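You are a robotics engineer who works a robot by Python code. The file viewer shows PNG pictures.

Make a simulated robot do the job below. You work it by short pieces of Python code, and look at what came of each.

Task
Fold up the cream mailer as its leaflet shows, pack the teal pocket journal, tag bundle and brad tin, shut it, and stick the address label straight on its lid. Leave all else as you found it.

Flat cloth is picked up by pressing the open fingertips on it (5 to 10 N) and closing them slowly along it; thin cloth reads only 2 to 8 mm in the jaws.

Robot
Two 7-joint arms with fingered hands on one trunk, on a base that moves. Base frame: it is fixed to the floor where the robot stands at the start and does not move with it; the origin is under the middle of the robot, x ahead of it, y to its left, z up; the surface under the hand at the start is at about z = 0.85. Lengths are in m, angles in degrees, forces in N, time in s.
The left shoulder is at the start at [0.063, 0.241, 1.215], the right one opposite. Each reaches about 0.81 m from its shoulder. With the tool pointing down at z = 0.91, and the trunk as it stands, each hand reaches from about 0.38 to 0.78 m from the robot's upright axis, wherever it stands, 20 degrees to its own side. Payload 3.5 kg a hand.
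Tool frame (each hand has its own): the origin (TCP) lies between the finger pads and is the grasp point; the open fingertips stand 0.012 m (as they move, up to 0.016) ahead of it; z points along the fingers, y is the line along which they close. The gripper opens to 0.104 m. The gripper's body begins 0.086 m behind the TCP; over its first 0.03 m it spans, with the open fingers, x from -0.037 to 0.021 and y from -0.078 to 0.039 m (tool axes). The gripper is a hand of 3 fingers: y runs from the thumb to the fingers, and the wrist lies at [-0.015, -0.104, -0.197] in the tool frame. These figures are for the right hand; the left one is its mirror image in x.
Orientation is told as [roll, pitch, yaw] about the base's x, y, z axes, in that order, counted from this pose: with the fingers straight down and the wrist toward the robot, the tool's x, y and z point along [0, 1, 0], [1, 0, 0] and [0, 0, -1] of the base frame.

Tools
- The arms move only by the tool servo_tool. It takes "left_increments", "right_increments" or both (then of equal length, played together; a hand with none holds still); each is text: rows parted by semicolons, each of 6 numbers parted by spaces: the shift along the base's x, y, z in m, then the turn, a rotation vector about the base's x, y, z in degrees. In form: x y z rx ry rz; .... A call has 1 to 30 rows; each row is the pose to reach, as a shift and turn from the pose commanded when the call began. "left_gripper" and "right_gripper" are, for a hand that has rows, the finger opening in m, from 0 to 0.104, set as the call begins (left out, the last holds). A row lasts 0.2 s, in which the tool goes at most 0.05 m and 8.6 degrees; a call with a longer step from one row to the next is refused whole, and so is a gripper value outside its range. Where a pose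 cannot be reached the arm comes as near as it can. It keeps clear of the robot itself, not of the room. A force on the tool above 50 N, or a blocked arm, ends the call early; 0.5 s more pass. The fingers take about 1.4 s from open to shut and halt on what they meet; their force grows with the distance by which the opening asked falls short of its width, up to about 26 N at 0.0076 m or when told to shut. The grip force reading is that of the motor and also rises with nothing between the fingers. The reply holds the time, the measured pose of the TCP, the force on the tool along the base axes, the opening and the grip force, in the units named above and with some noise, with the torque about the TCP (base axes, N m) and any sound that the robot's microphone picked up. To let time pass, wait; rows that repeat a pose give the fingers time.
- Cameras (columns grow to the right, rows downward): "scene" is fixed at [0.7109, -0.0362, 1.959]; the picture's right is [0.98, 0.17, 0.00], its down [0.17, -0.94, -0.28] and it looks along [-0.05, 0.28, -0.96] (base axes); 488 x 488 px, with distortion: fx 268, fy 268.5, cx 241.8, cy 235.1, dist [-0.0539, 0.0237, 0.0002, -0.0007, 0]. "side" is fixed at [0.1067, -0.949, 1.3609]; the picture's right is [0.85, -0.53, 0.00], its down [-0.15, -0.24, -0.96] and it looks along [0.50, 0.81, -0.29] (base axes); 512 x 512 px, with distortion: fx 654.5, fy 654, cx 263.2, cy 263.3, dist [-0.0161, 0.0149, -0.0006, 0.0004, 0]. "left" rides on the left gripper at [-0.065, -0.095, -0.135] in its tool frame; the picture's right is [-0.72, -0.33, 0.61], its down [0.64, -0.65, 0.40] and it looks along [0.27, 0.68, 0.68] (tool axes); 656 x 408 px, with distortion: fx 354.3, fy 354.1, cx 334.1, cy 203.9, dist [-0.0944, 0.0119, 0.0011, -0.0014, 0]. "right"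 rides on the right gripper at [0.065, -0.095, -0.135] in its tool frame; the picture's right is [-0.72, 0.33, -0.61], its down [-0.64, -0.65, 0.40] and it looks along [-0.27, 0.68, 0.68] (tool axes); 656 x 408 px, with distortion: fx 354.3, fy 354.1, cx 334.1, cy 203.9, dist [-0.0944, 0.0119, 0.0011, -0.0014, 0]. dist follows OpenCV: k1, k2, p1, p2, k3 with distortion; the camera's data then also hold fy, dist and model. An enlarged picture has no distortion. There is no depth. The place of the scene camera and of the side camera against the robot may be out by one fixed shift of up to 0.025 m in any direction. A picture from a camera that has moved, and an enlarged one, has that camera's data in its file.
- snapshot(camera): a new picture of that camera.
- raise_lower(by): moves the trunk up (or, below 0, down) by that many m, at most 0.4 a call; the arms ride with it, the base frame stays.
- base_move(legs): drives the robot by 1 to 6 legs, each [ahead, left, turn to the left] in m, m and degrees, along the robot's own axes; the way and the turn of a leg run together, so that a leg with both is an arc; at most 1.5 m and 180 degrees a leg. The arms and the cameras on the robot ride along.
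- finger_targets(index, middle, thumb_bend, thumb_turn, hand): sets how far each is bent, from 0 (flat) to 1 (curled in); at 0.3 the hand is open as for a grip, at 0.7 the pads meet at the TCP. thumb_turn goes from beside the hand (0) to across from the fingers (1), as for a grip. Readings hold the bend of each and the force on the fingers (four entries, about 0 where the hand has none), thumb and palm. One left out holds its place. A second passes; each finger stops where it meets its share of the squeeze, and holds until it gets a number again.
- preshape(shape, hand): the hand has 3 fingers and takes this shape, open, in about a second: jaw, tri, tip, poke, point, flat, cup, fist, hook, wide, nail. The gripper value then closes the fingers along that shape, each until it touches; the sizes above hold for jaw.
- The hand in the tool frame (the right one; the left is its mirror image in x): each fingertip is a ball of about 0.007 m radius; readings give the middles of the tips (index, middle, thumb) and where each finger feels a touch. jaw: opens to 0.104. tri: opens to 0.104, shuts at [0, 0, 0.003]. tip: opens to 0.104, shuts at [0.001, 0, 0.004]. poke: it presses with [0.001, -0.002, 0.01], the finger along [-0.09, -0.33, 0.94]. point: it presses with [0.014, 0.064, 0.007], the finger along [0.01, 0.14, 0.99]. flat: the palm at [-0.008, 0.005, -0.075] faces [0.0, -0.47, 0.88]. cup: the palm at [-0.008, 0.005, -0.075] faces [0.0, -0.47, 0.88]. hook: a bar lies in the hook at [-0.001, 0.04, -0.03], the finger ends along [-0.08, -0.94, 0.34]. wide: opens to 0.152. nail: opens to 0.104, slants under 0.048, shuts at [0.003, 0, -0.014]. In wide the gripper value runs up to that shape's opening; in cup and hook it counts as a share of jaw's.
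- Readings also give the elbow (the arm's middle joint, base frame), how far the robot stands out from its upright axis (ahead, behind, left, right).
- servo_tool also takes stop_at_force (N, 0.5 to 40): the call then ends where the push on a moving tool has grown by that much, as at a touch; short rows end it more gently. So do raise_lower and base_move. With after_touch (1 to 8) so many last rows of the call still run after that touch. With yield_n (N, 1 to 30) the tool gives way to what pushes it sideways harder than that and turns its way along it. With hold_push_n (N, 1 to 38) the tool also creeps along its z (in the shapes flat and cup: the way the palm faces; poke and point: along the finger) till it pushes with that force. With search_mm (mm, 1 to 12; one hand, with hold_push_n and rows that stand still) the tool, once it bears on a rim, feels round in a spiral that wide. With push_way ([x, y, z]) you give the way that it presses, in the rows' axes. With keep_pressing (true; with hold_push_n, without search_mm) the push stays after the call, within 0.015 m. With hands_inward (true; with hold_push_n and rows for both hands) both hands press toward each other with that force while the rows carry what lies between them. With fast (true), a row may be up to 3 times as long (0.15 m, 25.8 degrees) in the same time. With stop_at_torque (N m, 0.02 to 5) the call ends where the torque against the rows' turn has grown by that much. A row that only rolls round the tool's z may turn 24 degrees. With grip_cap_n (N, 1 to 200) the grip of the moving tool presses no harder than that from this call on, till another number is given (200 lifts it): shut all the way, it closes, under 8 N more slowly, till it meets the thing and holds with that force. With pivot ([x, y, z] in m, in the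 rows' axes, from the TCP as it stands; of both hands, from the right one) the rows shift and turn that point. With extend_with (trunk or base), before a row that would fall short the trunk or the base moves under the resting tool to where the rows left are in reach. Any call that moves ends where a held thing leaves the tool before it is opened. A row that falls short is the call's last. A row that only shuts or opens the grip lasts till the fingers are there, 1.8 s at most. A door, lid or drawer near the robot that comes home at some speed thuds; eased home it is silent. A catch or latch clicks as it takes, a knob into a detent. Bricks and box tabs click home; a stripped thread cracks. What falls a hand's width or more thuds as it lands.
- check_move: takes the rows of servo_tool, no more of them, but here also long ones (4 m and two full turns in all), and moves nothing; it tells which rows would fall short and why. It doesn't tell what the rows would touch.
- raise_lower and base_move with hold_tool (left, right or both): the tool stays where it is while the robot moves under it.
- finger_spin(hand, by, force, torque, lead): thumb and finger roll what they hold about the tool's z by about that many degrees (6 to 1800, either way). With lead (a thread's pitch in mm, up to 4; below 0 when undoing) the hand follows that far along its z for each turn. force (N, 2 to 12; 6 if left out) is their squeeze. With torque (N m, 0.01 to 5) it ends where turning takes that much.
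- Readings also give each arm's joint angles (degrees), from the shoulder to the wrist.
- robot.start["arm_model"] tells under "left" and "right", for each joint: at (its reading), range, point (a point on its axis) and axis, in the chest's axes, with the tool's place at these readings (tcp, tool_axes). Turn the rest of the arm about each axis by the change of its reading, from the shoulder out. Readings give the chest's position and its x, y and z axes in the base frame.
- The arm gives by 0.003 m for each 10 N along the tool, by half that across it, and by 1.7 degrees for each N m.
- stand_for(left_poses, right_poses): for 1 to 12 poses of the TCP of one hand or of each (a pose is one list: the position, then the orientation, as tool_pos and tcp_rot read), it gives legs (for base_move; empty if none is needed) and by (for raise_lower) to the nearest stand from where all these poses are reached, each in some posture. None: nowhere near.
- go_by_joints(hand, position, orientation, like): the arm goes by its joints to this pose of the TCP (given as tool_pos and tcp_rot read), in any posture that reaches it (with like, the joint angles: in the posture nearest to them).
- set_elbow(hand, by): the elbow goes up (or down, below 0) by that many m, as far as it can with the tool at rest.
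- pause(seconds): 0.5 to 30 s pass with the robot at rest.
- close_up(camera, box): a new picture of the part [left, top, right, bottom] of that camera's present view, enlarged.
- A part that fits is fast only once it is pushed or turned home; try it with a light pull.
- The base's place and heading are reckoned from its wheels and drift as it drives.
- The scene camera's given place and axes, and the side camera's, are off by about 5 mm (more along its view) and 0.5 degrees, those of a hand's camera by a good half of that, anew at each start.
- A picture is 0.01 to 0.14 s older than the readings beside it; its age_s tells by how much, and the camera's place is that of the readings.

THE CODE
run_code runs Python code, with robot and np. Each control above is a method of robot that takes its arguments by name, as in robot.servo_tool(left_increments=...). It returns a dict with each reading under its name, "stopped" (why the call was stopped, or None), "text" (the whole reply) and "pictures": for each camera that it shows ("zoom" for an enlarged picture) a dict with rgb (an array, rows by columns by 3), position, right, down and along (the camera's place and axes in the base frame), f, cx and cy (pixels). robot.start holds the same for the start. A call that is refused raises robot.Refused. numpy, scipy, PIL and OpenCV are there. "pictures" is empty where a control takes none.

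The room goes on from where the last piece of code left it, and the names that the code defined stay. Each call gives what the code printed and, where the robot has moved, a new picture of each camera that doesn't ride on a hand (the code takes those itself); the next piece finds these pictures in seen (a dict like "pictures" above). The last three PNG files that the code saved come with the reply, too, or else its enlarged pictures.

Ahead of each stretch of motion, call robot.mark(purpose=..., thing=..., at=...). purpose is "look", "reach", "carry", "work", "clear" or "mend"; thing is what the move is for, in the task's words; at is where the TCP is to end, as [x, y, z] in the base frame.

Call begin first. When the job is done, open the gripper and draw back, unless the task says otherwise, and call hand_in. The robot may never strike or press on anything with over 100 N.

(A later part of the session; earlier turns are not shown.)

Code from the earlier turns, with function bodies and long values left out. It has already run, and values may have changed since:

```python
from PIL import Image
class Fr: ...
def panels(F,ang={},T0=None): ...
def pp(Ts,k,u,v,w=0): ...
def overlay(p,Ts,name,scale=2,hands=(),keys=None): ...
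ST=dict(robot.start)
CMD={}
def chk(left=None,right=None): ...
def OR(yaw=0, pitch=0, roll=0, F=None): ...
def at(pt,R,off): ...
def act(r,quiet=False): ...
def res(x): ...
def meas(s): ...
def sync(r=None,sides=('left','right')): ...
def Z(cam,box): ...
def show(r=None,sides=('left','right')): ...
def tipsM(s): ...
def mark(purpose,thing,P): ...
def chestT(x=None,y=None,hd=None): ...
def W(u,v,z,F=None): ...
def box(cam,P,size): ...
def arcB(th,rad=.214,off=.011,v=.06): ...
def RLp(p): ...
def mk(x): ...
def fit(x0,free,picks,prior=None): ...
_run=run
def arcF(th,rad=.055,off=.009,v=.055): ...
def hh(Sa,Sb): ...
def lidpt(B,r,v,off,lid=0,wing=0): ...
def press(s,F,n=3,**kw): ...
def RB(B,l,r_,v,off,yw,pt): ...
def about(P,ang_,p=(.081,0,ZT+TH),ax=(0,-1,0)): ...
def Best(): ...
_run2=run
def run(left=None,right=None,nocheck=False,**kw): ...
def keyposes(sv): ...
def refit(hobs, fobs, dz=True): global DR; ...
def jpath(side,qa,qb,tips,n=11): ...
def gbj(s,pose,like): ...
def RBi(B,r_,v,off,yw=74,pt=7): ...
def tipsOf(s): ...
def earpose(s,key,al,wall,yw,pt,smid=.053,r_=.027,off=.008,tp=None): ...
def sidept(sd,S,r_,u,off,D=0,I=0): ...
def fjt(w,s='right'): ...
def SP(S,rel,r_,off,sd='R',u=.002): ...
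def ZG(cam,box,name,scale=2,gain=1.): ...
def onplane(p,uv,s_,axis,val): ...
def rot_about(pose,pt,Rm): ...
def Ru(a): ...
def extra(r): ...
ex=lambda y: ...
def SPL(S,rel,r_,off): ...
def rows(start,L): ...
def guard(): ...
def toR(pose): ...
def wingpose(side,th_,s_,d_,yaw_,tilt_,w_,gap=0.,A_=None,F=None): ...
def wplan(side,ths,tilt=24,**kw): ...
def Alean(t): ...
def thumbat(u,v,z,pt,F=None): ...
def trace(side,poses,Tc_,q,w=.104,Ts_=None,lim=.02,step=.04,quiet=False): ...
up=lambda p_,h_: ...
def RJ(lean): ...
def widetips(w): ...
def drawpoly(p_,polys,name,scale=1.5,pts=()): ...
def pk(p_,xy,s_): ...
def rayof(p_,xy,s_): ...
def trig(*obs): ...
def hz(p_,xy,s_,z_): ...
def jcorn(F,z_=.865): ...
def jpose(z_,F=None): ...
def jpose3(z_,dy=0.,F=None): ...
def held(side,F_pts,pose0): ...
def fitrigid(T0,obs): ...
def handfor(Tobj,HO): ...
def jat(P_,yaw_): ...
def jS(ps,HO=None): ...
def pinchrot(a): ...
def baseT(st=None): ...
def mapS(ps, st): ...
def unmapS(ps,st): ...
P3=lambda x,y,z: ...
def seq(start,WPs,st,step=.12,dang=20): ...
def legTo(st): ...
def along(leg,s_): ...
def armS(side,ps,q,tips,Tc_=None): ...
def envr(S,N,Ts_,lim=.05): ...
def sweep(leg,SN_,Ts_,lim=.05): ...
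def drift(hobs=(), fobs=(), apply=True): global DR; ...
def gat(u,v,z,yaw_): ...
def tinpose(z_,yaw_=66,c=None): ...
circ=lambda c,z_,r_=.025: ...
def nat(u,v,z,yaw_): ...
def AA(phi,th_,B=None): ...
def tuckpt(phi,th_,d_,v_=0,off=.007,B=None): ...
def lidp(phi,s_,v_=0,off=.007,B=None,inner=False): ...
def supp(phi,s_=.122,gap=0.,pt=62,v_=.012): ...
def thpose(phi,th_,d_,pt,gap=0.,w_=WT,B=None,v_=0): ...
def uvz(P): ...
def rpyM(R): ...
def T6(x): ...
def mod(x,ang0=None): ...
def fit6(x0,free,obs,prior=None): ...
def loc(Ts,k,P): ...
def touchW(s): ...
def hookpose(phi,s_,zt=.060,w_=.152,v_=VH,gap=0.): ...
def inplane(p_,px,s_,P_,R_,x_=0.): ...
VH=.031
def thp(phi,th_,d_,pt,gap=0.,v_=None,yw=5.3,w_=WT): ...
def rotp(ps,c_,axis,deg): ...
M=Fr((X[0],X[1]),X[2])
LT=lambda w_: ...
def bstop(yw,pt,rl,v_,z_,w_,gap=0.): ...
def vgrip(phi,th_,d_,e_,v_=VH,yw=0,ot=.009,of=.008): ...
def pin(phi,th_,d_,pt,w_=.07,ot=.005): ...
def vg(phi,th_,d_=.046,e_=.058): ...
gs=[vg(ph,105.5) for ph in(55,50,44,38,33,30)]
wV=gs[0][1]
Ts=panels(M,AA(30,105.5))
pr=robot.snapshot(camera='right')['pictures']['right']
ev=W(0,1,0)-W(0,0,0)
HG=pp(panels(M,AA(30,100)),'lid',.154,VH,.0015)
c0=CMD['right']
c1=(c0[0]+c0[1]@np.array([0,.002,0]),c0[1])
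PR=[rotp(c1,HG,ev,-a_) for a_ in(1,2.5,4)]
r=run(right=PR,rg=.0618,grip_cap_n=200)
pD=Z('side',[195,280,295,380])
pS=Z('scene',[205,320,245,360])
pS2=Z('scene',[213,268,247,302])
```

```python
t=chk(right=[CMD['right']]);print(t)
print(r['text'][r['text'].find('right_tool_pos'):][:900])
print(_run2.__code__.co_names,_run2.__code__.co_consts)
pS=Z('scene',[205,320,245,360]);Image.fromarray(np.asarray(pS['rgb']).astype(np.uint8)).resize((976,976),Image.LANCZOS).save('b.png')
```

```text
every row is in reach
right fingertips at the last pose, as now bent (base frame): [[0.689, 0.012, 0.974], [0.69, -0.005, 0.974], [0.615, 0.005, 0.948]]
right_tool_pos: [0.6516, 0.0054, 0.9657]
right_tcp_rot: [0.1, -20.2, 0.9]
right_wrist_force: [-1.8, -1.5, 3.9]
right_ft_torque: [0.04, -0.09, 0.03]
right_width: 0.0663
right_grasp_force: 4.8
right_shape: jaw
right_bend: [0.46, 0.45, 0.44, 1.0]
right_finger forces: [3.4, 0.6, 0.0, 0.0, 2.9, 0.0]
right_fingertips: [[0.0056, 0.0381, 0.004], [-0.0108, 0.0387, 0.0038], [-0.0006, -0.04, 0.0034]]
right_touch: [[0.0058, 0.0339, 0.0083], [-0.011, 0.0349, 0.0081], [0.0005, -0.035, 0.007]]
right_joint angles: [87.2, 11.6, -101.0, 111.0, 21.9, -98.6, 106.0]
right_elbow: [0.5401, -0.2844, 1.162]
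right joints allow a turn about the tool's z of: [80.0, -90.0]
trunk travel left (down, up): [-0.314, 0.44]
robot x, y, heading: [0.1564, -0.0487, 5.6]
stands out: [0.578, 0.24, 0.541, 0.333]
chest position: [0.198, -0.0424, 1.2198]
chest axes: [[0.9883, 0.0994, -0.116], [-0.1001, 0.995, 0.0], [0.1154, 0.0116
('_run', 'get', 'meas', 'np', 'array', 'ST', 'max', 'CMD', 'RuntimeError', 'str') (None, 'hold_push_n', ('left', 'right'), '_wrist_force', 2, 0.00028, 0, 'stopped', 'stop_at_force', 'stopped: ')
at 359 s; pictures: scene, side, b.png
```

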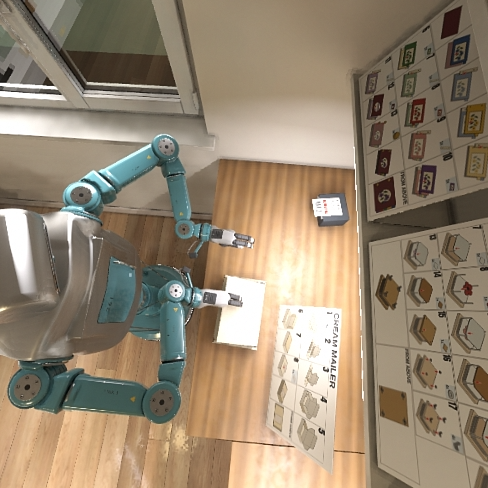

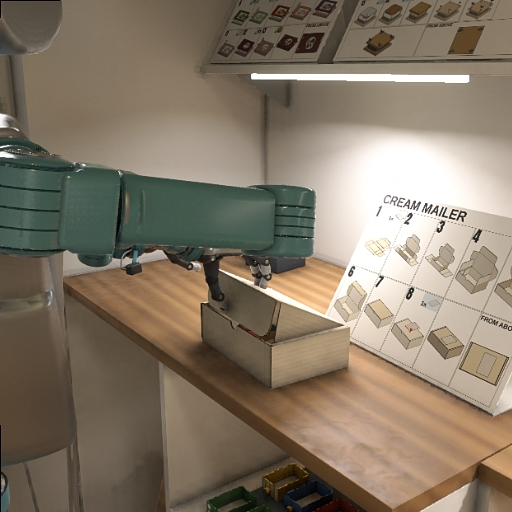

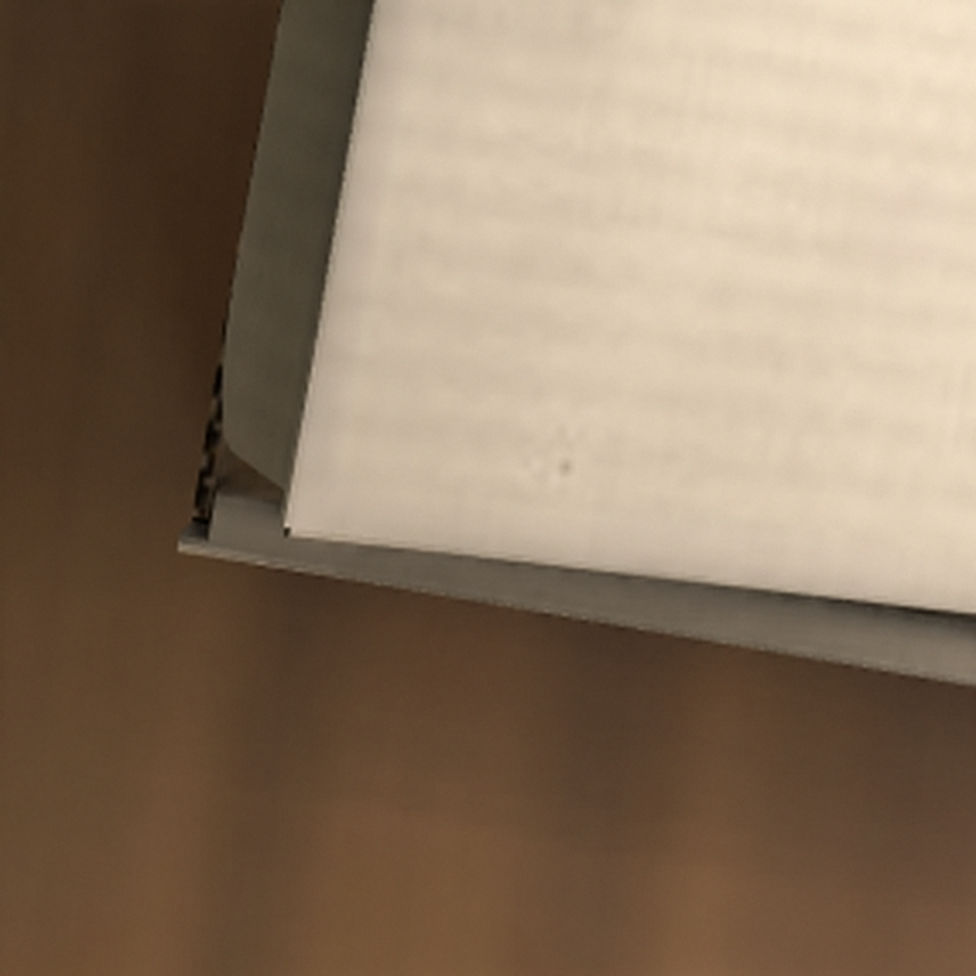

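```python
c0=CMD['right'];c1=(c0[0]+c0[1]@np.array([0,.0018,0]),c0[1])
r=run(right=[c1,c1],rg=.0562);print(extra(r),ST['right_grasp_force'],ST['right_fingertips'])
pD=Z('side',[195,280,295,380]);pS=Z('scene',[205,320,245,360])
Image.fromarray(np.asarray(pD['rgb']).astype(np.uint8)).resize((1024,1024),Image.LANCZOS).save('a.png')
Image.fromarray(np.asarray(pS['rgb']).astype(np.uint8)).resize((976,976),Image.LANCZOS).save('b.png')
pS2=Z('scene',[213,268,247,302]);Image.fromarray(np.asarray(pS2['rgb']).astype(np.uint8)).resize((976,976),Image.LANCZOS).save('c.png')
```

```text
t 359.2 stopped: None
   right_touch [[0.0062, 0.0339, 0.0074], [-0.01, 0.035, 0.0084], [0.0001, -0.0348, 0.0073]]
  left uvz [-11.2 231.2 133. ] F [-0.7, -1.3, 0.5] w 0.0386 ff [0.0, 0.0, 0.0, 0.0, 0.0, 0.1] el [0.34 0.45 1.14] err [ 0.8 -0.8 -0. ] 0.3
  right uvz [-40.1  31.3 115.3] F [-4.4, 0.8, 3.9] w 0.0657 ff [3.1, 0.6, 0.0, 0.0, 3.2, 0.1] el [ 0.54 -0.28  1.16] err [-1.1  0.3 -0.6] 0.2
[] 5.3 [[0.0056, 0.0381, 0.004], [-0.0108, 0.0387, 0.0038], [0.0002, -0.0411, 0.0027]]
at 359 s; pictures: scene, side, a.png, b.png, c.png
```

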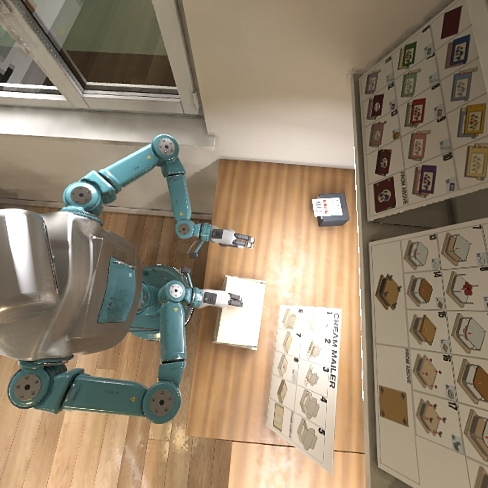

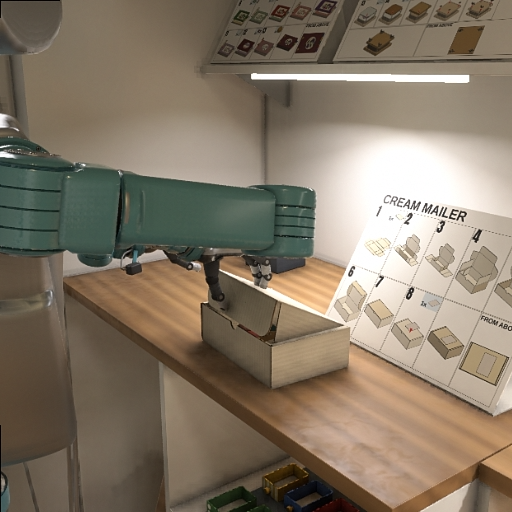

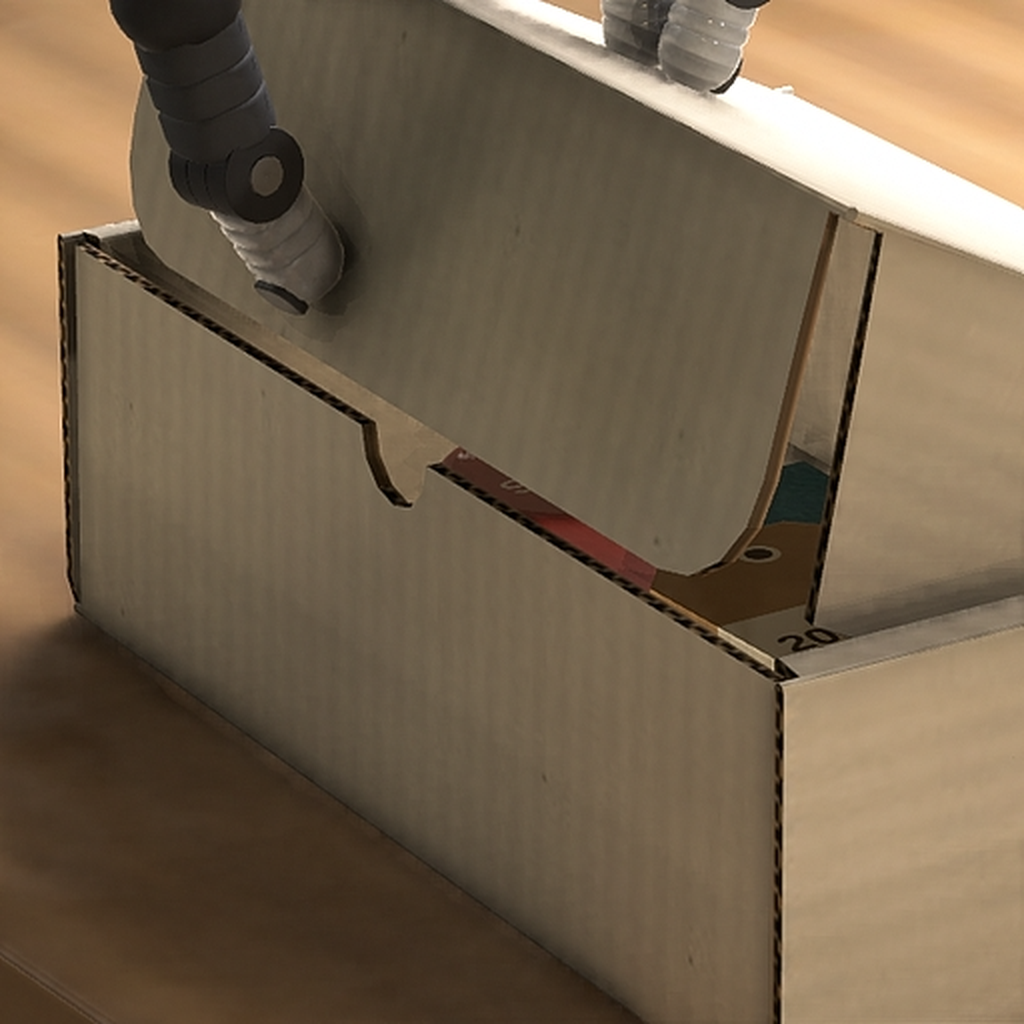

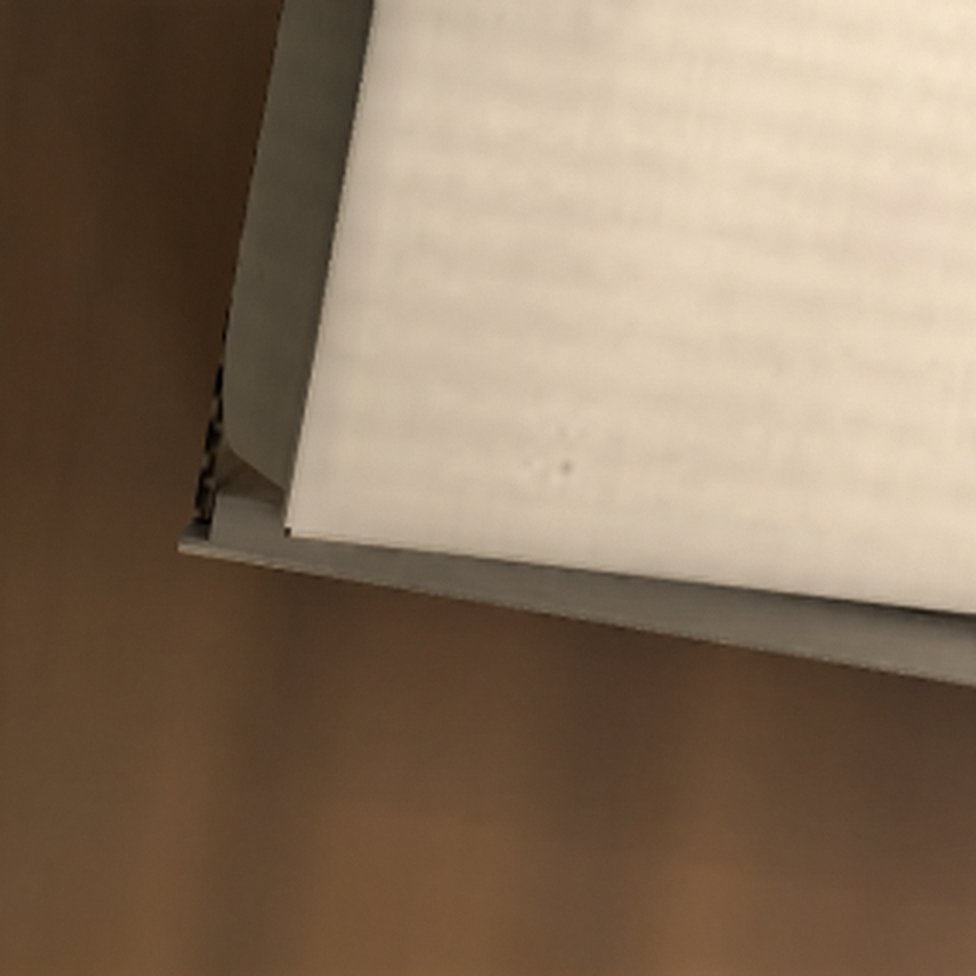

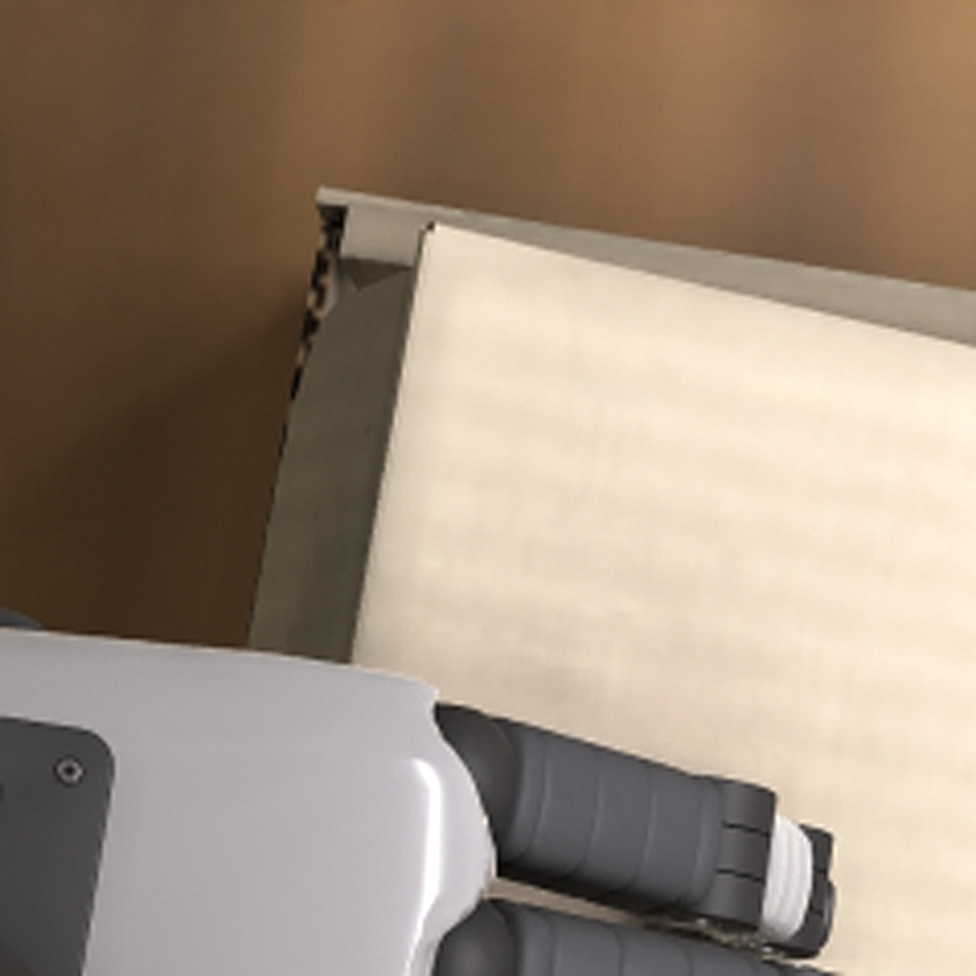

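```python
print(ST['right_bend'])
r=act(robot.finger_targets(thumb_bend=.485,hand='right'));print(extra(r),ST['right_grasp_force'],ST['right_fingertips'],ST['right_bend'])
pD=Z('side',[195,280,295,380]);pS=Z('scene',[205,320,245,360])
Image.fromarray(np.asarray(pD['rgb']).astype(np.uint8)).resize((1024,1024),Image.LANCZOS).save('a.png')
Image.fromarray(np.asarray(pS['rgb']).astype(np.uint8)).resize((976,976),Image.LANCZOS).save('b.png')
pS2=Z('scene',[213,268,247,302]);Image.fromarray(np.asarray(pS2['rgb']).astype(np.uint8)).resize((976,976),Image.LANCZOS).save('c.png')
```

```text
[0.46, 0.45, 0.44, 1.0]
t 360.1 stopped: None
   left_mean force [0.2, -0.15, 0.11]
   right_mean force [-2.48, -0.25, 3.0]
   right_touch [[0.0057, 0.0345, 0.0079], [-0.0114, 0.0351, 0.0087], [0.0005, -0.034, 0.0062]]
  left uvz [-11.2 231.2 132.9] F [0.4, -0.3, 0.2] w 0.0386 ff [0.0, 0.0, 0.0, 0.0, 0.0, 0.0] el [0.34 0.45 1.14] err [ 0.8 -0.8 -0.1] 0.2
  right uvz [-41.   31.3 115.6] F [-2.5, 0.6, 2.8] w 0.0629 ff [3.3, 0.6, 0.0, 0.0, 2.9, 0.0] el [ 0.54 -0.28  1.16] err [-2.   0.3 -0.3] 0.2
[] 3.0 [[0.0056, 0.0381, 0.004], [-0.0108, 0.0387, 0.0038], [-0.0008, -0.0406, 0.0026]] [0.46, 0.45, 0.47, 0.99]
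at 360 s; pictures: scene, side, a.png, b.png, c.png
```

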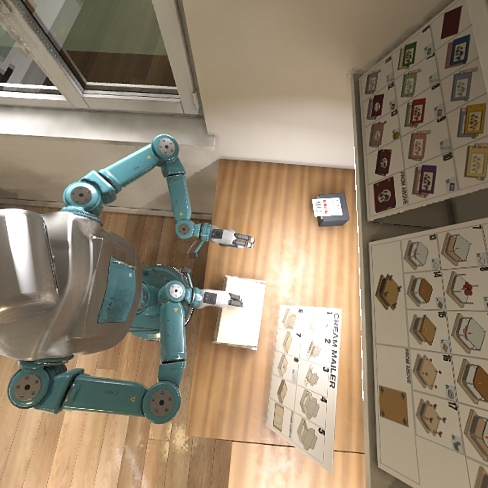

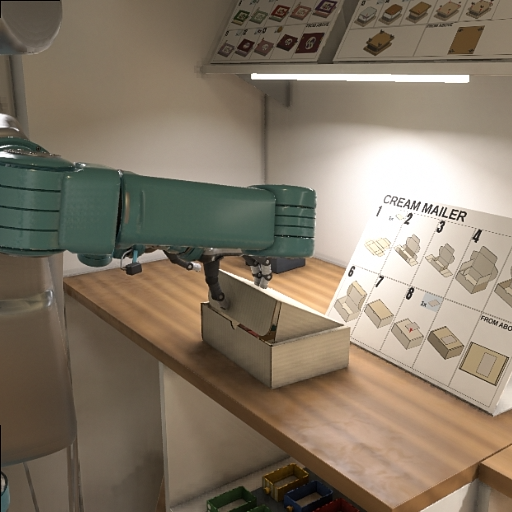

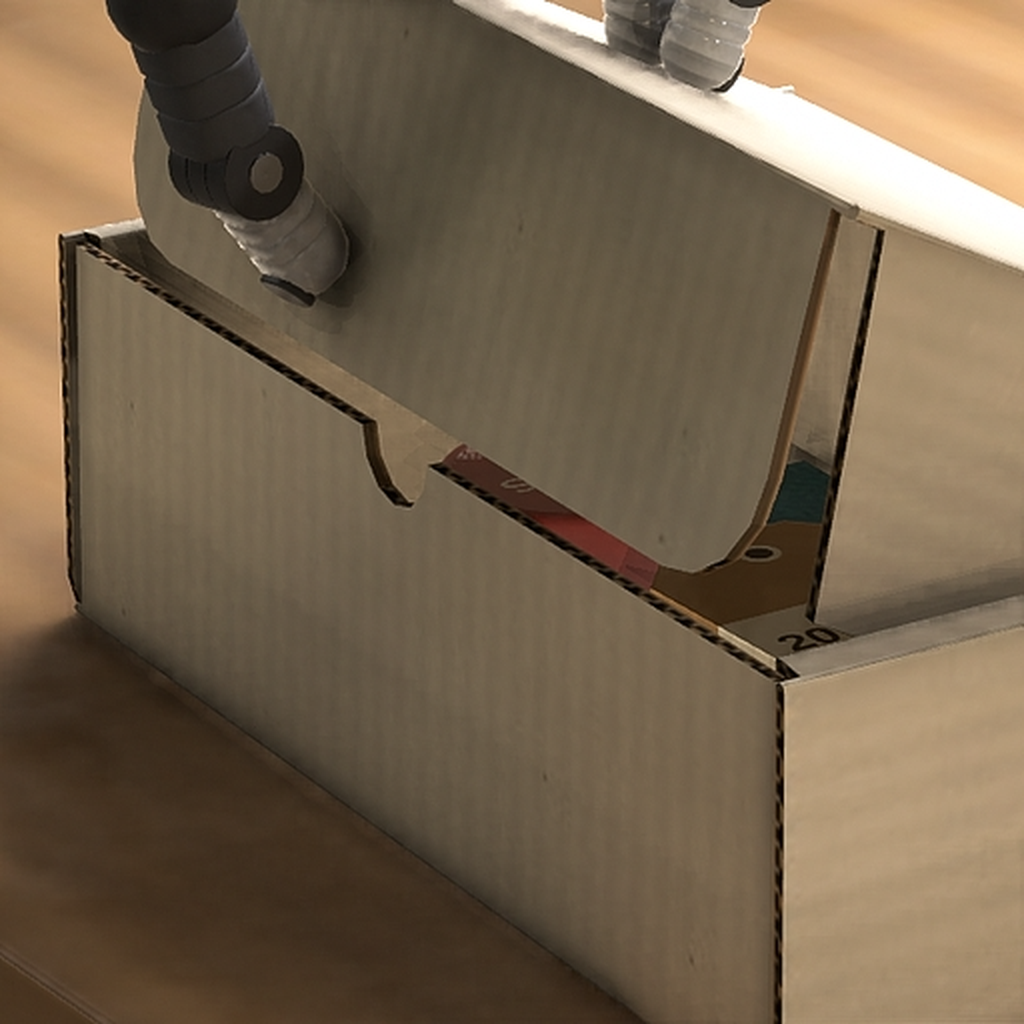

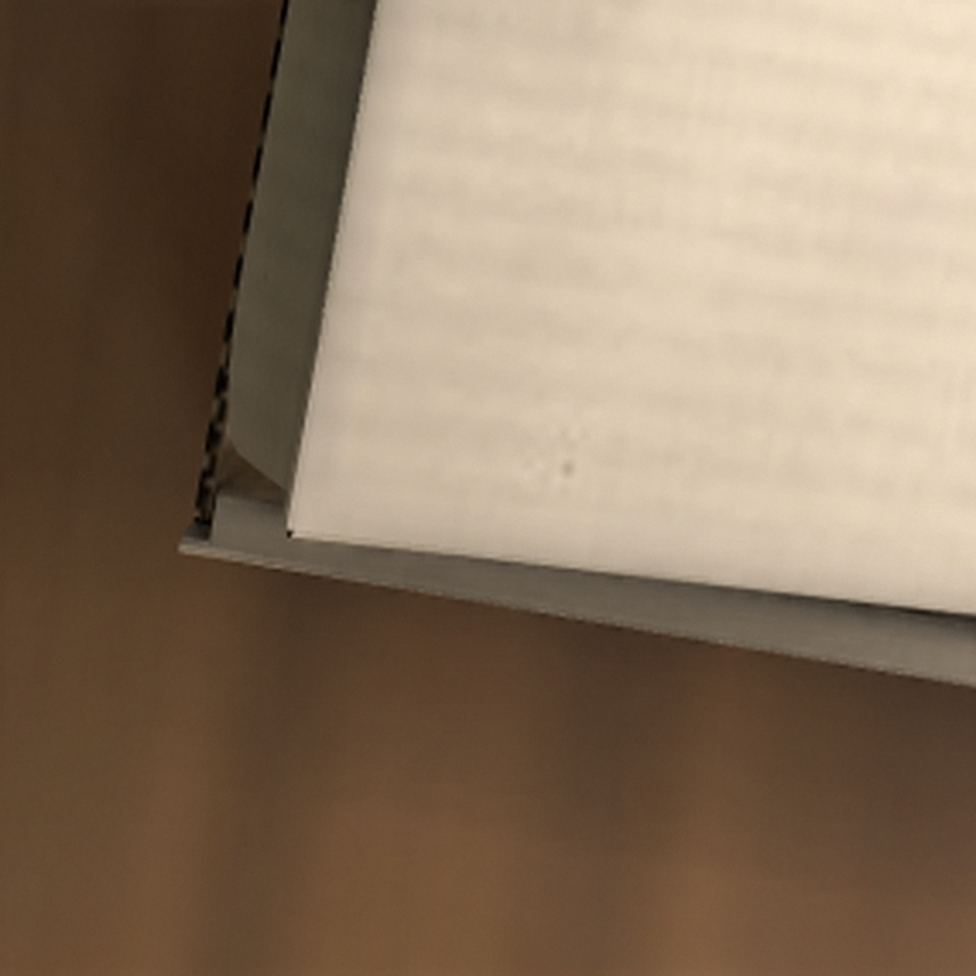

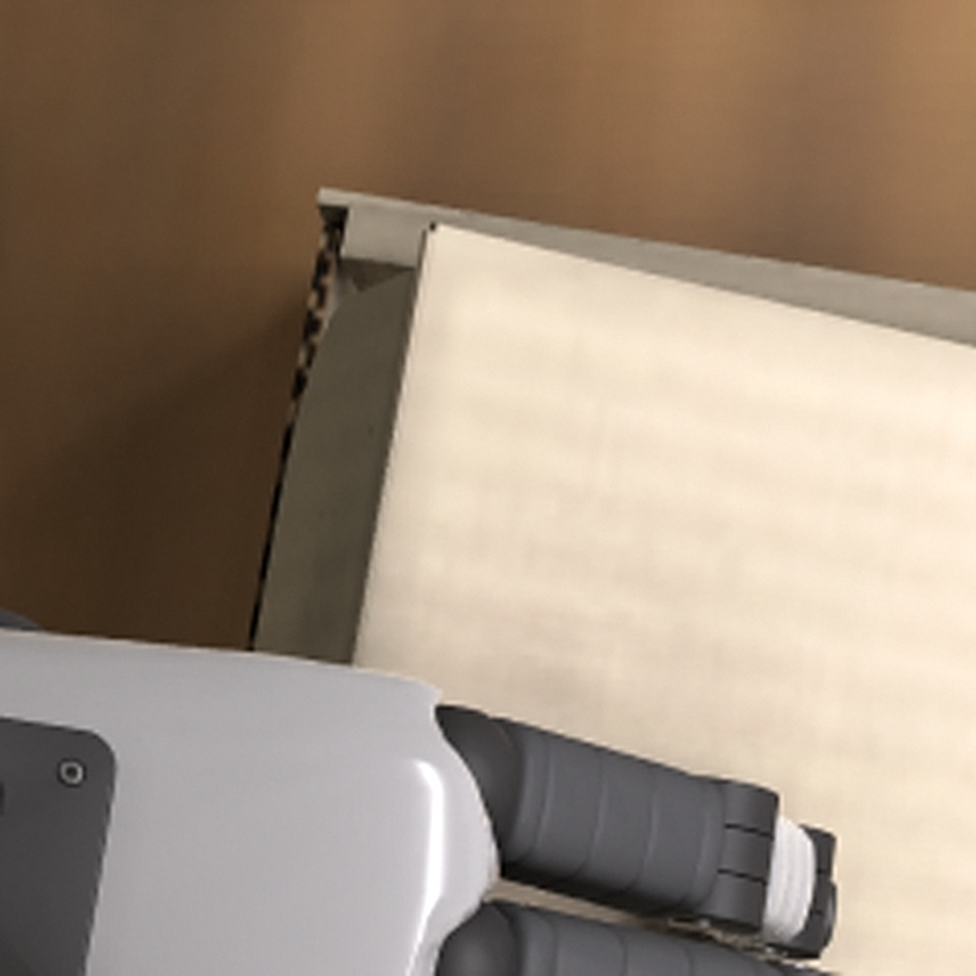

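```python
r=act(robot.finger_targets(thumb_bend=.53,hand='right'));print(extra(r),ST['right_grasp_force'],ST['right_fingertips'],ST['right_bend'])
pD=Z('side',[195,280,295,380]);pS=Z('scene',[205,320,245,360])
Image.fromarray(np.asarray(pD['rgb']).astype(np.uint8)).resize((1024,1024),Image.LANCZOS).save('a.png')
Image.fromarray(np.asarray(pS['rgb']).astype(np.uint8)).resize((976,976),Image.LANCZOS).save('b.png')
pS2=Z('scene',[213,268,247,302]);Image.fromarray(np.asarray(pS2['rgb']).astype(np.uint8)).resize((976,976),Image.LANCZOS).save('c.png')
```

```text
t 361.0 stopped: None
   left_mean force [-0.01, -0.13, -0.08]
   right_mean force [-1.93, -0.26, 3.37]
   right_touch [[0.0066, 0.0337, 0.0074], [-0.0105, 0.0337, 0.0075], [0.0003, -0.0277, 0.0059]]
  left uvz [-11.1 231.2 132.9] F [-0.5, 0.0, -0.2] w 0.0386 ff [0.0, 0.0, 0.0, 0.0, 0.1, 0.0] el [0.34 0.45 1.14] err [ 0.9 -0.8 -0.1] 0.2
  right uvz [-40.6  31.2 115.5] F [-0.8, 0.5, 4.3] w 0.0568 ff [3.5, 1.1, 0.1, 0.0, 3.4, 0.1] el [ 0.54 -0.28  1.16] err [-1.6  0.2 -0.4] 0.2
[] 4.1 [[0.0056, 0.0381, 0.004], [-0.0108, 0.0387, 0.0038], [0.0014, -0.0328, 0.0041]] [0.46, 0.46, 0.53, 1.0]
at 361 s; pictures: scene, side, a.png, b.png, c.png
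```

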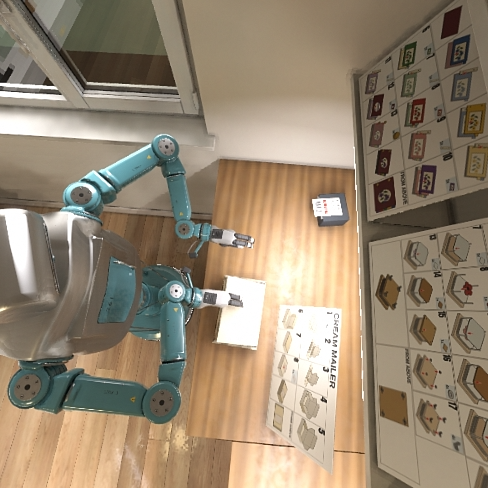

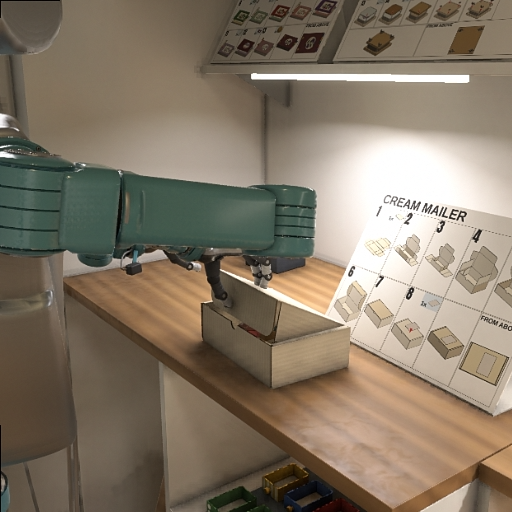

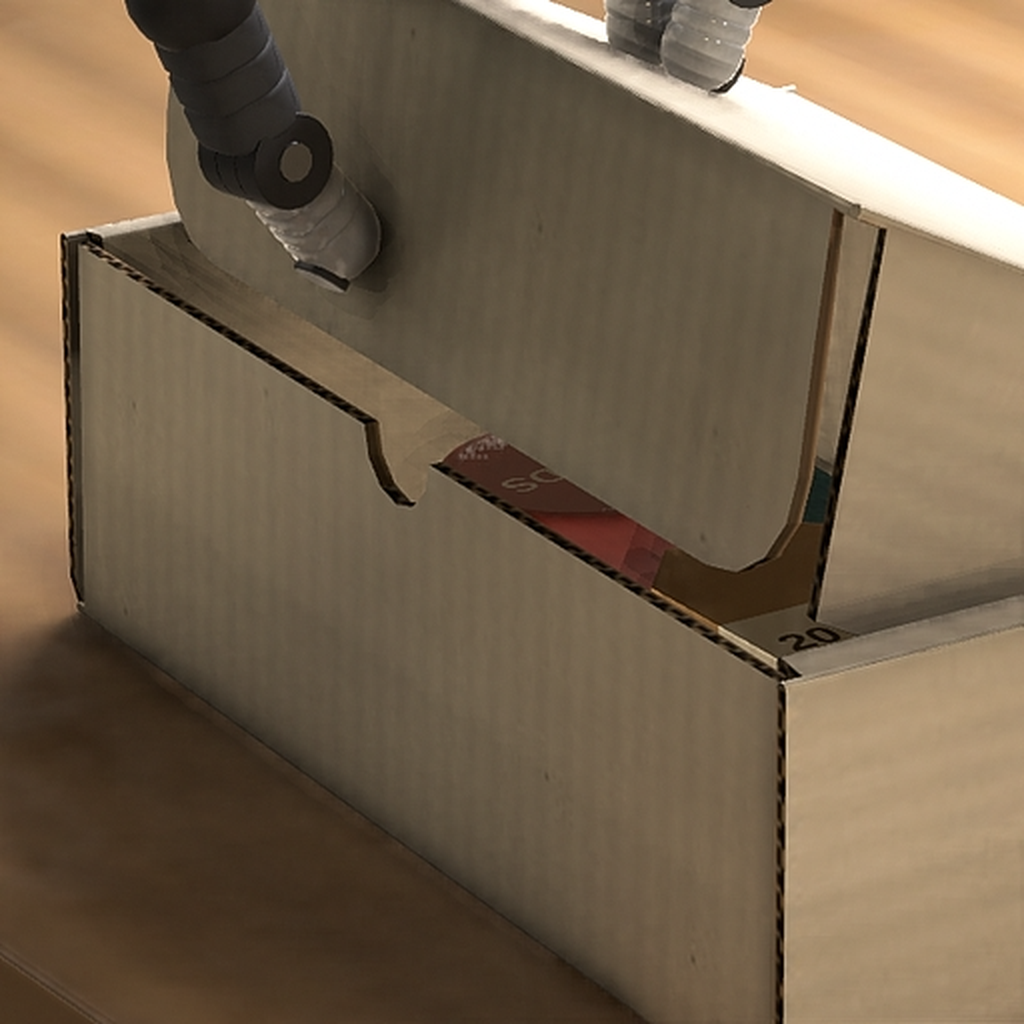

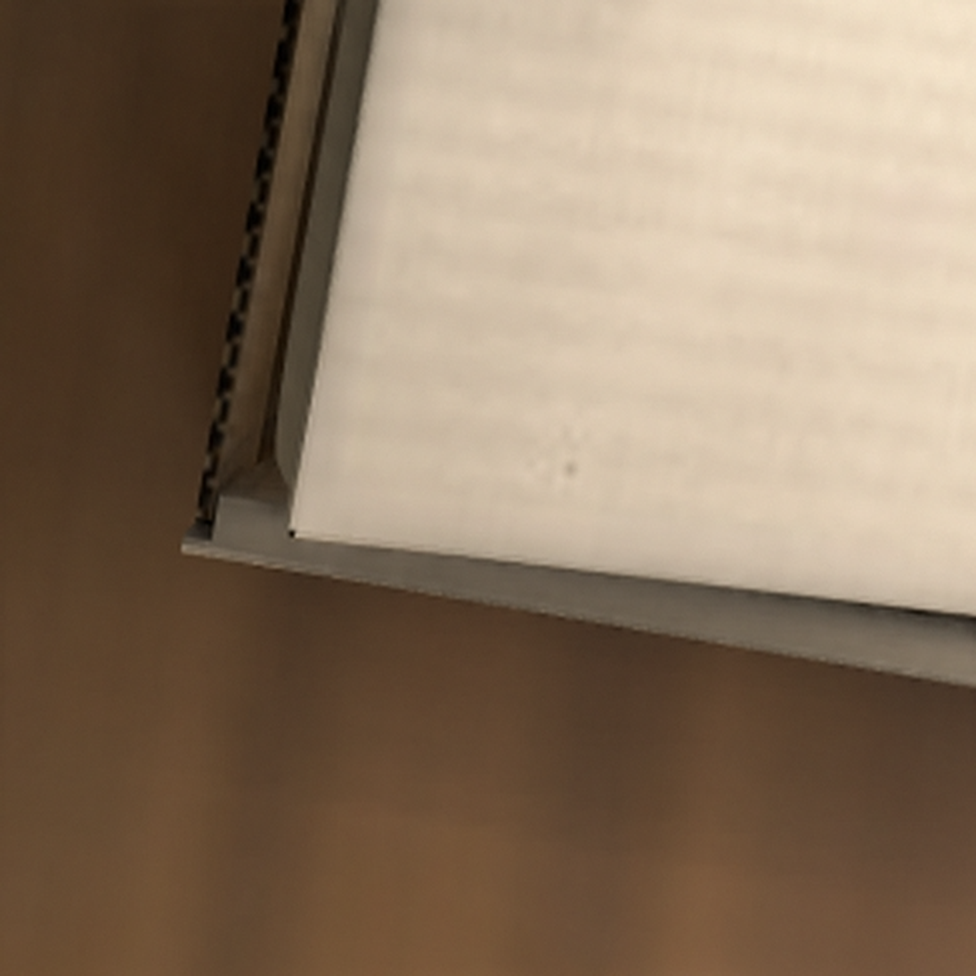

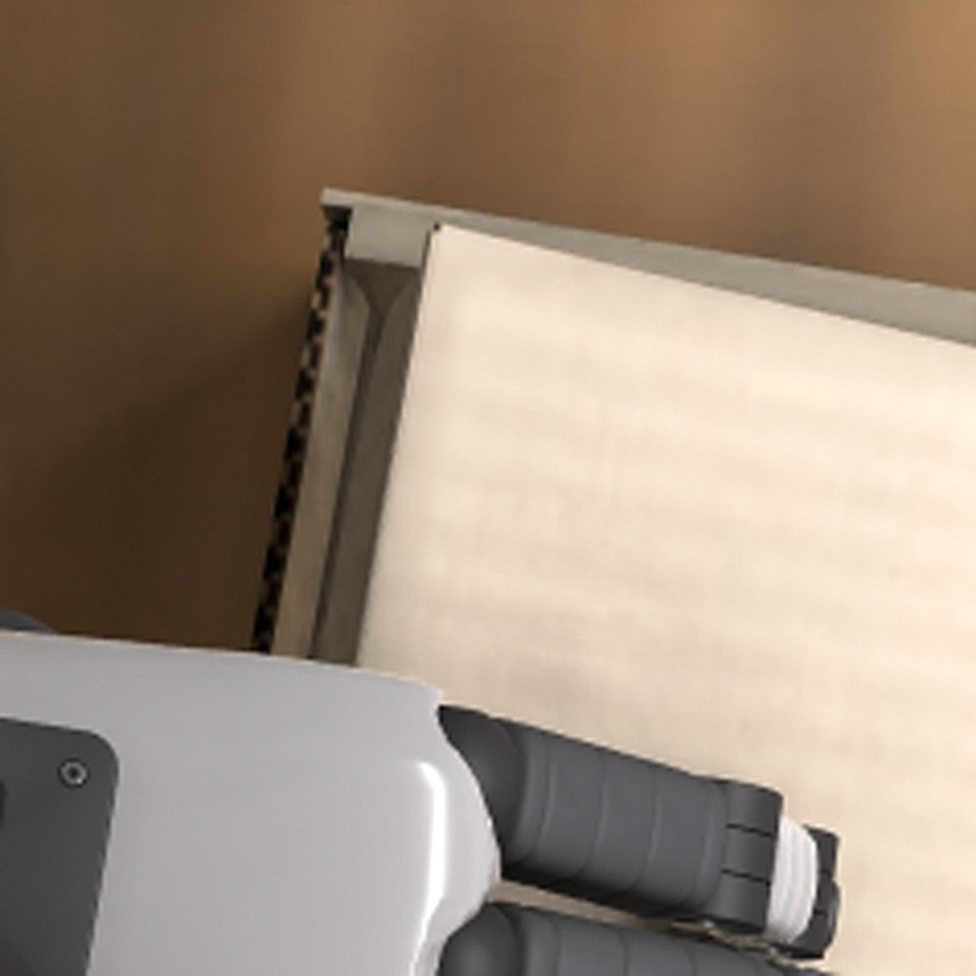

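```python
M=Fr(tuple(W(.0025,0,0)[:2]),M.yaw)
sync(sides=['right']) if False else None
ft=np.array([-.0026,.0384,.004])
Pn,Rn=meas('right');l_=loc(panels(M,AA(27,110)),'lid',Pn+Rn@ft);print(l_,uvz(Pn+Rn@ft),uvz(CMD['right'][0]+CMD['right'][1]@ft))
s0=l_[0]/1000-.154;o0=-l_[2]/1000
def fing(phi,pt,s_=None,o_=None): return at(pp(panels(M,AA(phi,90)),'lid',.154+(s0 if s_ is None else s_),VH-.0026,-(o0 if o_ is None else o_)),OR(0,pt,0),ft)
PR=[fing(*a_) for a_ in((24.5,22.5),(22,23.5),(20.5,17),(18.5,10),(14.5,5),(9.5,2),(5,0),(1.5,0))]
th_t=np.array([.001,-.033,.004])
for q in PR: print(uvz(q[0]+q[1]@ft),uvz(q[0]+q[1]@th_t))
print(chk(right=PR)[:100])
```

```text
[249.6  28.7  -5. ] [ -5.7  28.7 125. ] [ -4.1  28.4 125.3]
[ -7.8  28.4 121.4] [-73.7  32.   94.1]
[ -9.7  28.4 117.7] [-75.1  32.   89.2]
[-10.7  28.4 115.4] [-79.   32.   94.6]
[-12.1  28.4 112.4] [-82.4  32.  100. ]
[-14.4  28.4 106.1] [-85.5  32.   99.9]
[-16.7  28.4  98.1] [-88.   32.   95.6]
[-18.1  28.4  90.7] [-89.5  32.   90.7]
[-18.9  28.4  84.9] [-90.3  32.   84.9]
every row is in reach
right fingertips at the last pose, as now bent (base frame): [[0.675, 0.012, 0
at 361 s; pictures: scene, side
```

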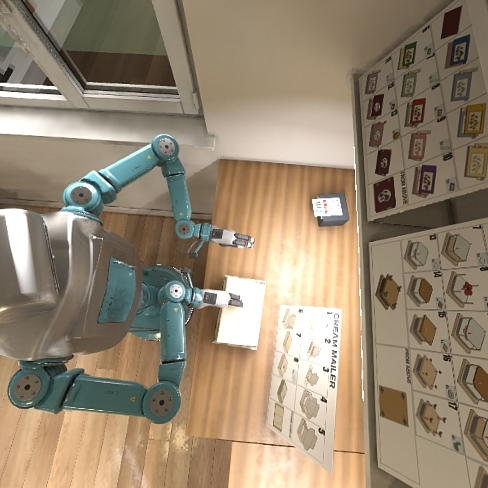

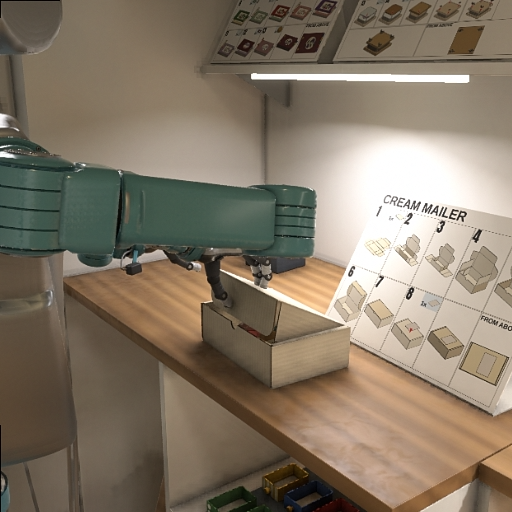

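```python
import dis
def atv(p_,px,s_,v_):
    o,d_=rayof(p_,px,s_);a=uvz(o)/1000;b=uvz(o+d_)/1000;t_=(v_-a[1])/(b[1]-a[1]);return ((a+t_*(b-a))*1000).round(1)
print('crease',atv(pD,(857,207),2,-.110),'tip',atv(pD,(722,567),2,-.084),'wall',atv(pD,(778,676),2,-.117),atv(pD,(432,466),2,-.014))
dis.dis(_run)
```

```text
)
                BINARY_SLICE
                CALL                     2
                GET_ITER
        L9:     EXTENDED_ARG             1
                FOR_ITER               292 (to L27)
                UNPACK_SEQUENCE          2
                STORE_FAST_STORE_FAST  205 (a, b)

 152            LOAD_GLOBAL             23 (dict + NULL)
                LOAD_FAST                5 (kw)
                CALL                     1
                STORE_FAST              14 (args)

 153            LOAD_FAST                8 (Ls)
                LOAD_ATTR               25 (items + NULL|self)
                CALL                     0
                GET_ITER
       L10:     FOR_ITER                31 (to L11)
                UNPACK_SEQUENCE          2
                STORE_FAST_STORE_FAST  103 (s, L)
                LOAD_GLOBAL             27 (rows + NULL)
                LOAD_GLOBAL             28 (CMD)
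                LOAD_FAST                6 (s)
                BINARY_SUBSCR
                LOAD_FAST_LOAD_FAST    124 (L, a)
                LOAD_FAST               13 (b)
                BINARY_SLICE
                CALL                     2
                LOAD_FAST_LOAD_FAST    230 (args, s)
                LOAD_CONST               8 ('_increments')
                BINARY_OP                0 (+)
                STORE_SUBSCR
                JUMP_BACKWARD           33 (to L10)
       L11:     END_FOR
                POP_TOP

 154            LOAD_FAST               12 (a)
                LOAD_CONST               6 (0)
                COMPARE_OP              88 (bool(==))
                POP_JUMP_IF_FALSE       14 (to L13)

 155            LOAD_FAST                2 (lg)
                POP_JUMP_IF_NONE         4 (to L12)
                LOAD_FAST_LOAD_FAST     46 (lg, args)
                LOAD_CONST               9 ('left_gripper')
                STORE_SUBSCR

 156   L12:     LOAD_FAST                3 (rg)
                POP_JUMP_IF_NONE         4 (to L13)
                LOAD_FAST_LOAD_FAST     62 (rg, args)
                LOAD_CONST              10 ('right_gripper')
                STORE_SUBSCR

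 157   L13:     LOAD_GLOBAL             30 (robot)
                LOAD_ATTR               32 (servo_tool)
                PUSH_NULL
                LOAD_CONST              14 (())
                BUILD_MAP                0
                LOAD_FAST               14 (args)
                DICT_MERGE               1
                CALL_FUNCTION_EX         1
                STORE_FAST              15 (r)

 158            LOAD_GLOBAL             34 (ST)
                GET_ITER
                LOAD_FAST_AND_CLEAR     16 (x)
                SWAP                     2
       L14:     BUILD_LIST               0
                SWAP                     2
                GET_ITER
       L15:     FOR_ITER                27 (to L18)
                STORE_FAST              16 (x)
                LOAD_FAST               16 (x)
                LOAD_GLOBAL             30 (robot)
                LOAD_ATTR               36 (start)
                CONTAINS_OP              1
       L16:     POP_JUMP_IF_TRUE         2 (to L17)
                JUMP_BACKWARD           25 (to L15)
       L17:     LOAD_FAST               16 (x)
                LIST_APPEND              2
                JUMP_BACKWARD           29 (to L15)
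       L18:     END_FOR
                POP_TOP
       L19:     SWAP                     2
                STORE_FAST              16 (x)
                GET_ITER
       L20:     FOR_ITER                24 (to L21)
                STORE_FAST              17 (kk)
                LOAD_GLOBAL             34 (ST)
                LOAD_ATTR               39 (pop + NULL|self)
                LOAD_FAST               17 (kk)
                CALL                     1
                POP_TOP
                JUMP_BACKWARD           26 (to L20)
       L21:     END_FOR
                POP_TOP

 159            LOAD_GLOBAL             41 (upd + NULL)
                LOAD_FAST               15 (r)
                CALL                     1
                POP_TOP

 160            LOAD_FAST                8 (Ls)
                LOAD_ATTR               25 (items + NULL|self)
                CALL                     0
                GET_ITER
       L22:     FOR_ITER                19 (to L23)
                UNPACK_SEQUENCE          2
                STORE_FAST_STORE_FAST  103 (s, L)
                LOAD_FAST_LOAD_FAST    125 (L, b)
                LOAD_CONST               7 (1)
                BINARY_OP               10 (-)
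                BINARY_SUBSCR
                LOAD_GLOBAL             28 (CMD)
                LOAD_FAST                6 (s)
                STORE_SUBSCR
                JUMP_BACKWARD           21 (to L22)
       L23:     END_FOR
                POP_TOP

 161            LOAD_FAST               15 (r)
                LOAD_CONST              11 ('stopped')
                BINARY_SUBSCR
                TO_BOOL
                POP_JUMP_IF_TRUE        12 (to L24)
                LOAD_CONST              12 ('hold_push_n')
                LOAD_FAST                5 (kw)
                CONTAINS_OP              0
                POP_JUMP_IF_TRUE         6 (to L24)
                LOAD_CONST              13 ('yield_n')
                LOAD_FAST                5 (kw)
                CONTAINS_OP              0
                POP_JUMP_IF_FALSE       25 (to L25)
       L24:     LOAD_GLOBAL             43 (sync + NULL)
                LOAD_FAST_LOAD_FAST    248 (r, Ls)
                LOAD_ATTR               45 (keys + NULL|self)
                CALL                     0
                CALL                     2
                POP_TOP

 162   L25:     LOAD_FAST               15 (r)
                LOAD_CONST              11 ('stopped')
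                BINARY_SUBSCR
                TO_BOOL
                POP_JUMP_IF_TRUE         3 (to L26)
                EXTENDED_ARG             1
                JUMP_BACKWARD          293 (to L9)
       L26:     POP_TOP
                JUMP_FORWARD             2 (to L28)

 151   L27:     END_FOR
                POP_TOP

 163   L28:     LOAD_FAST                4 (quiet)
                TO_BOOL
                POP_JUMP_IF_TRUE        11 (to L29)
                LOAD_GLOBAL             47 (show + NULL)
                LOAD_FAST_CHECK         15 (r)
                CALL                     1
                POP_TOP

 164   L29:     LOAD_FAST_CHECK         15 (r)
                RETURN_VALUE

  --   L30:     SWAP                     2
                POP_TOP

 147            SWAP                     3
                STORE_FAST               7 (L)
                STORE_FAST               6 (s)
                RERAISE                  0

  --   L31:     SWAP                     2
                POP_TOP

 158            SWAP                     2
                STORE_FAST              16 (x)
                RERAISE                  0
ExceptionTable:
  L1 to L3 -> L30 [3]
  L4 to L6 -> L30 [3]
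  L14 to L16 -> L31 [3]
  L17 to L19 -> L31 [3]

Disassembly of <code object <genexpr> at 0x7fbff891f830, file "<string>", line 148>:
 148           RETURN_GENERATOR
               POP_TOP
       L1:     RESUME                   0
               LOAD_FAST                0 (.0)
               GET_ITER
       L2:     FOR_ITER                16 (to L3)
               STORE_FAST               1 (L)
               LOAD_GLOBAL              1 (len + NULL)
               LOAD_FAST                1 (L)
               CALL                     1
               YIELD_VALUE              0
               RESUME                   5
               POP_TOP
               JUMP_BACKWARD           18 (to L2)
       L3:     END_FOR
               POP_TOP
               RETURN_CONST             0 (None)

  --   L4:     CALL_INTRINSIC_1         3 (INTRINSIC_STOPITERATION_ERROR)
               RERAISE                  1
ExceptionTable:
  L1 to L4 -> L4 [0] lasti
at 361 s; pictures: none, as the robot has not moved
```

```python
cr=atv(pD,(857,207),2,-.110);tp_=atv(pD,(722,567),2,-.084);wl=atv(pD,(432,466),2,-.014)
print('crease',cr,'tip',tp_,'wall',wl)
assert tp_[2]-wl[2]<9
mark('work','mailer lid',PR[-1][0])
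r=run(right=PR);print(extra(r))
pS=Z('scene',[200,262,290,352]);pD=Z('side',[185,250,365,430])
Image.fromarray(np.asarray(pD['rgb']).astype(np.uint8)).resize((1024,1024),Image.LANCZOS).save('a.png')
Image.fromarray(np.asarray(pS['rgb']).astype(np.uint8)).resize((976,976),Image.LANCZOS).save('b.png')
```

```text
crease [ -60.8 -110.   148. ] tip [-68.5 -84.   80.3] wall [-81.  -14.   76.7]
t 363.5 stopped: stopped in row 8 (right hand): the held thing left the tool; the commanded pose is now the measured one
   right_touch [[0.0095, 0.0388, 0.0118], None, None]
   stopped in row 8 (right hand) the held thing left the tool; the commanded pose is now the measured one
  left uvz [-14.2 231.3 132. ] F [-0.2, 0.4, -0.4] w 0.0386 ff [0.0, 0.0, 0.0, 0.0, 0.0, 0.0] el [0.34 0.45 1.14] err [ 0.3 -0.7 -1. ] 0.2
  right uvz [-57.3  31.6  88.9] F [0.3, 0.1, 0.9] w 0.0438 ff [0.7, 0.1, 0.0, 0.1, 0.0, 0.0] el [ 0.54 -0.29  1.16] err [0. 0. 0.] 0.0
Traceback (most recent call last):
  File "code200", line 5, in <module>
    r=run(right=PR);print(extra(r))
  File "code56", line 11, in run
    return _run2(left=left,right=right,**kw)
  File "code42", line 8, in run
    if r['stopped'] and not ok and 'stop_at_force' not in kw: raise RuntimeError('stopped: '+str(r['stopped']))
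                                                              ^^^^^^^^^^^^^^^^^^^^^^^^^^^^^^^^^^^^^^^^^^^^^^^^^
RuntimeError: stopped: stopped in row 8 (right hand): the held thing left the tool; the commanded pose is now the measured one
at 363 s; pictures: scene, side
```

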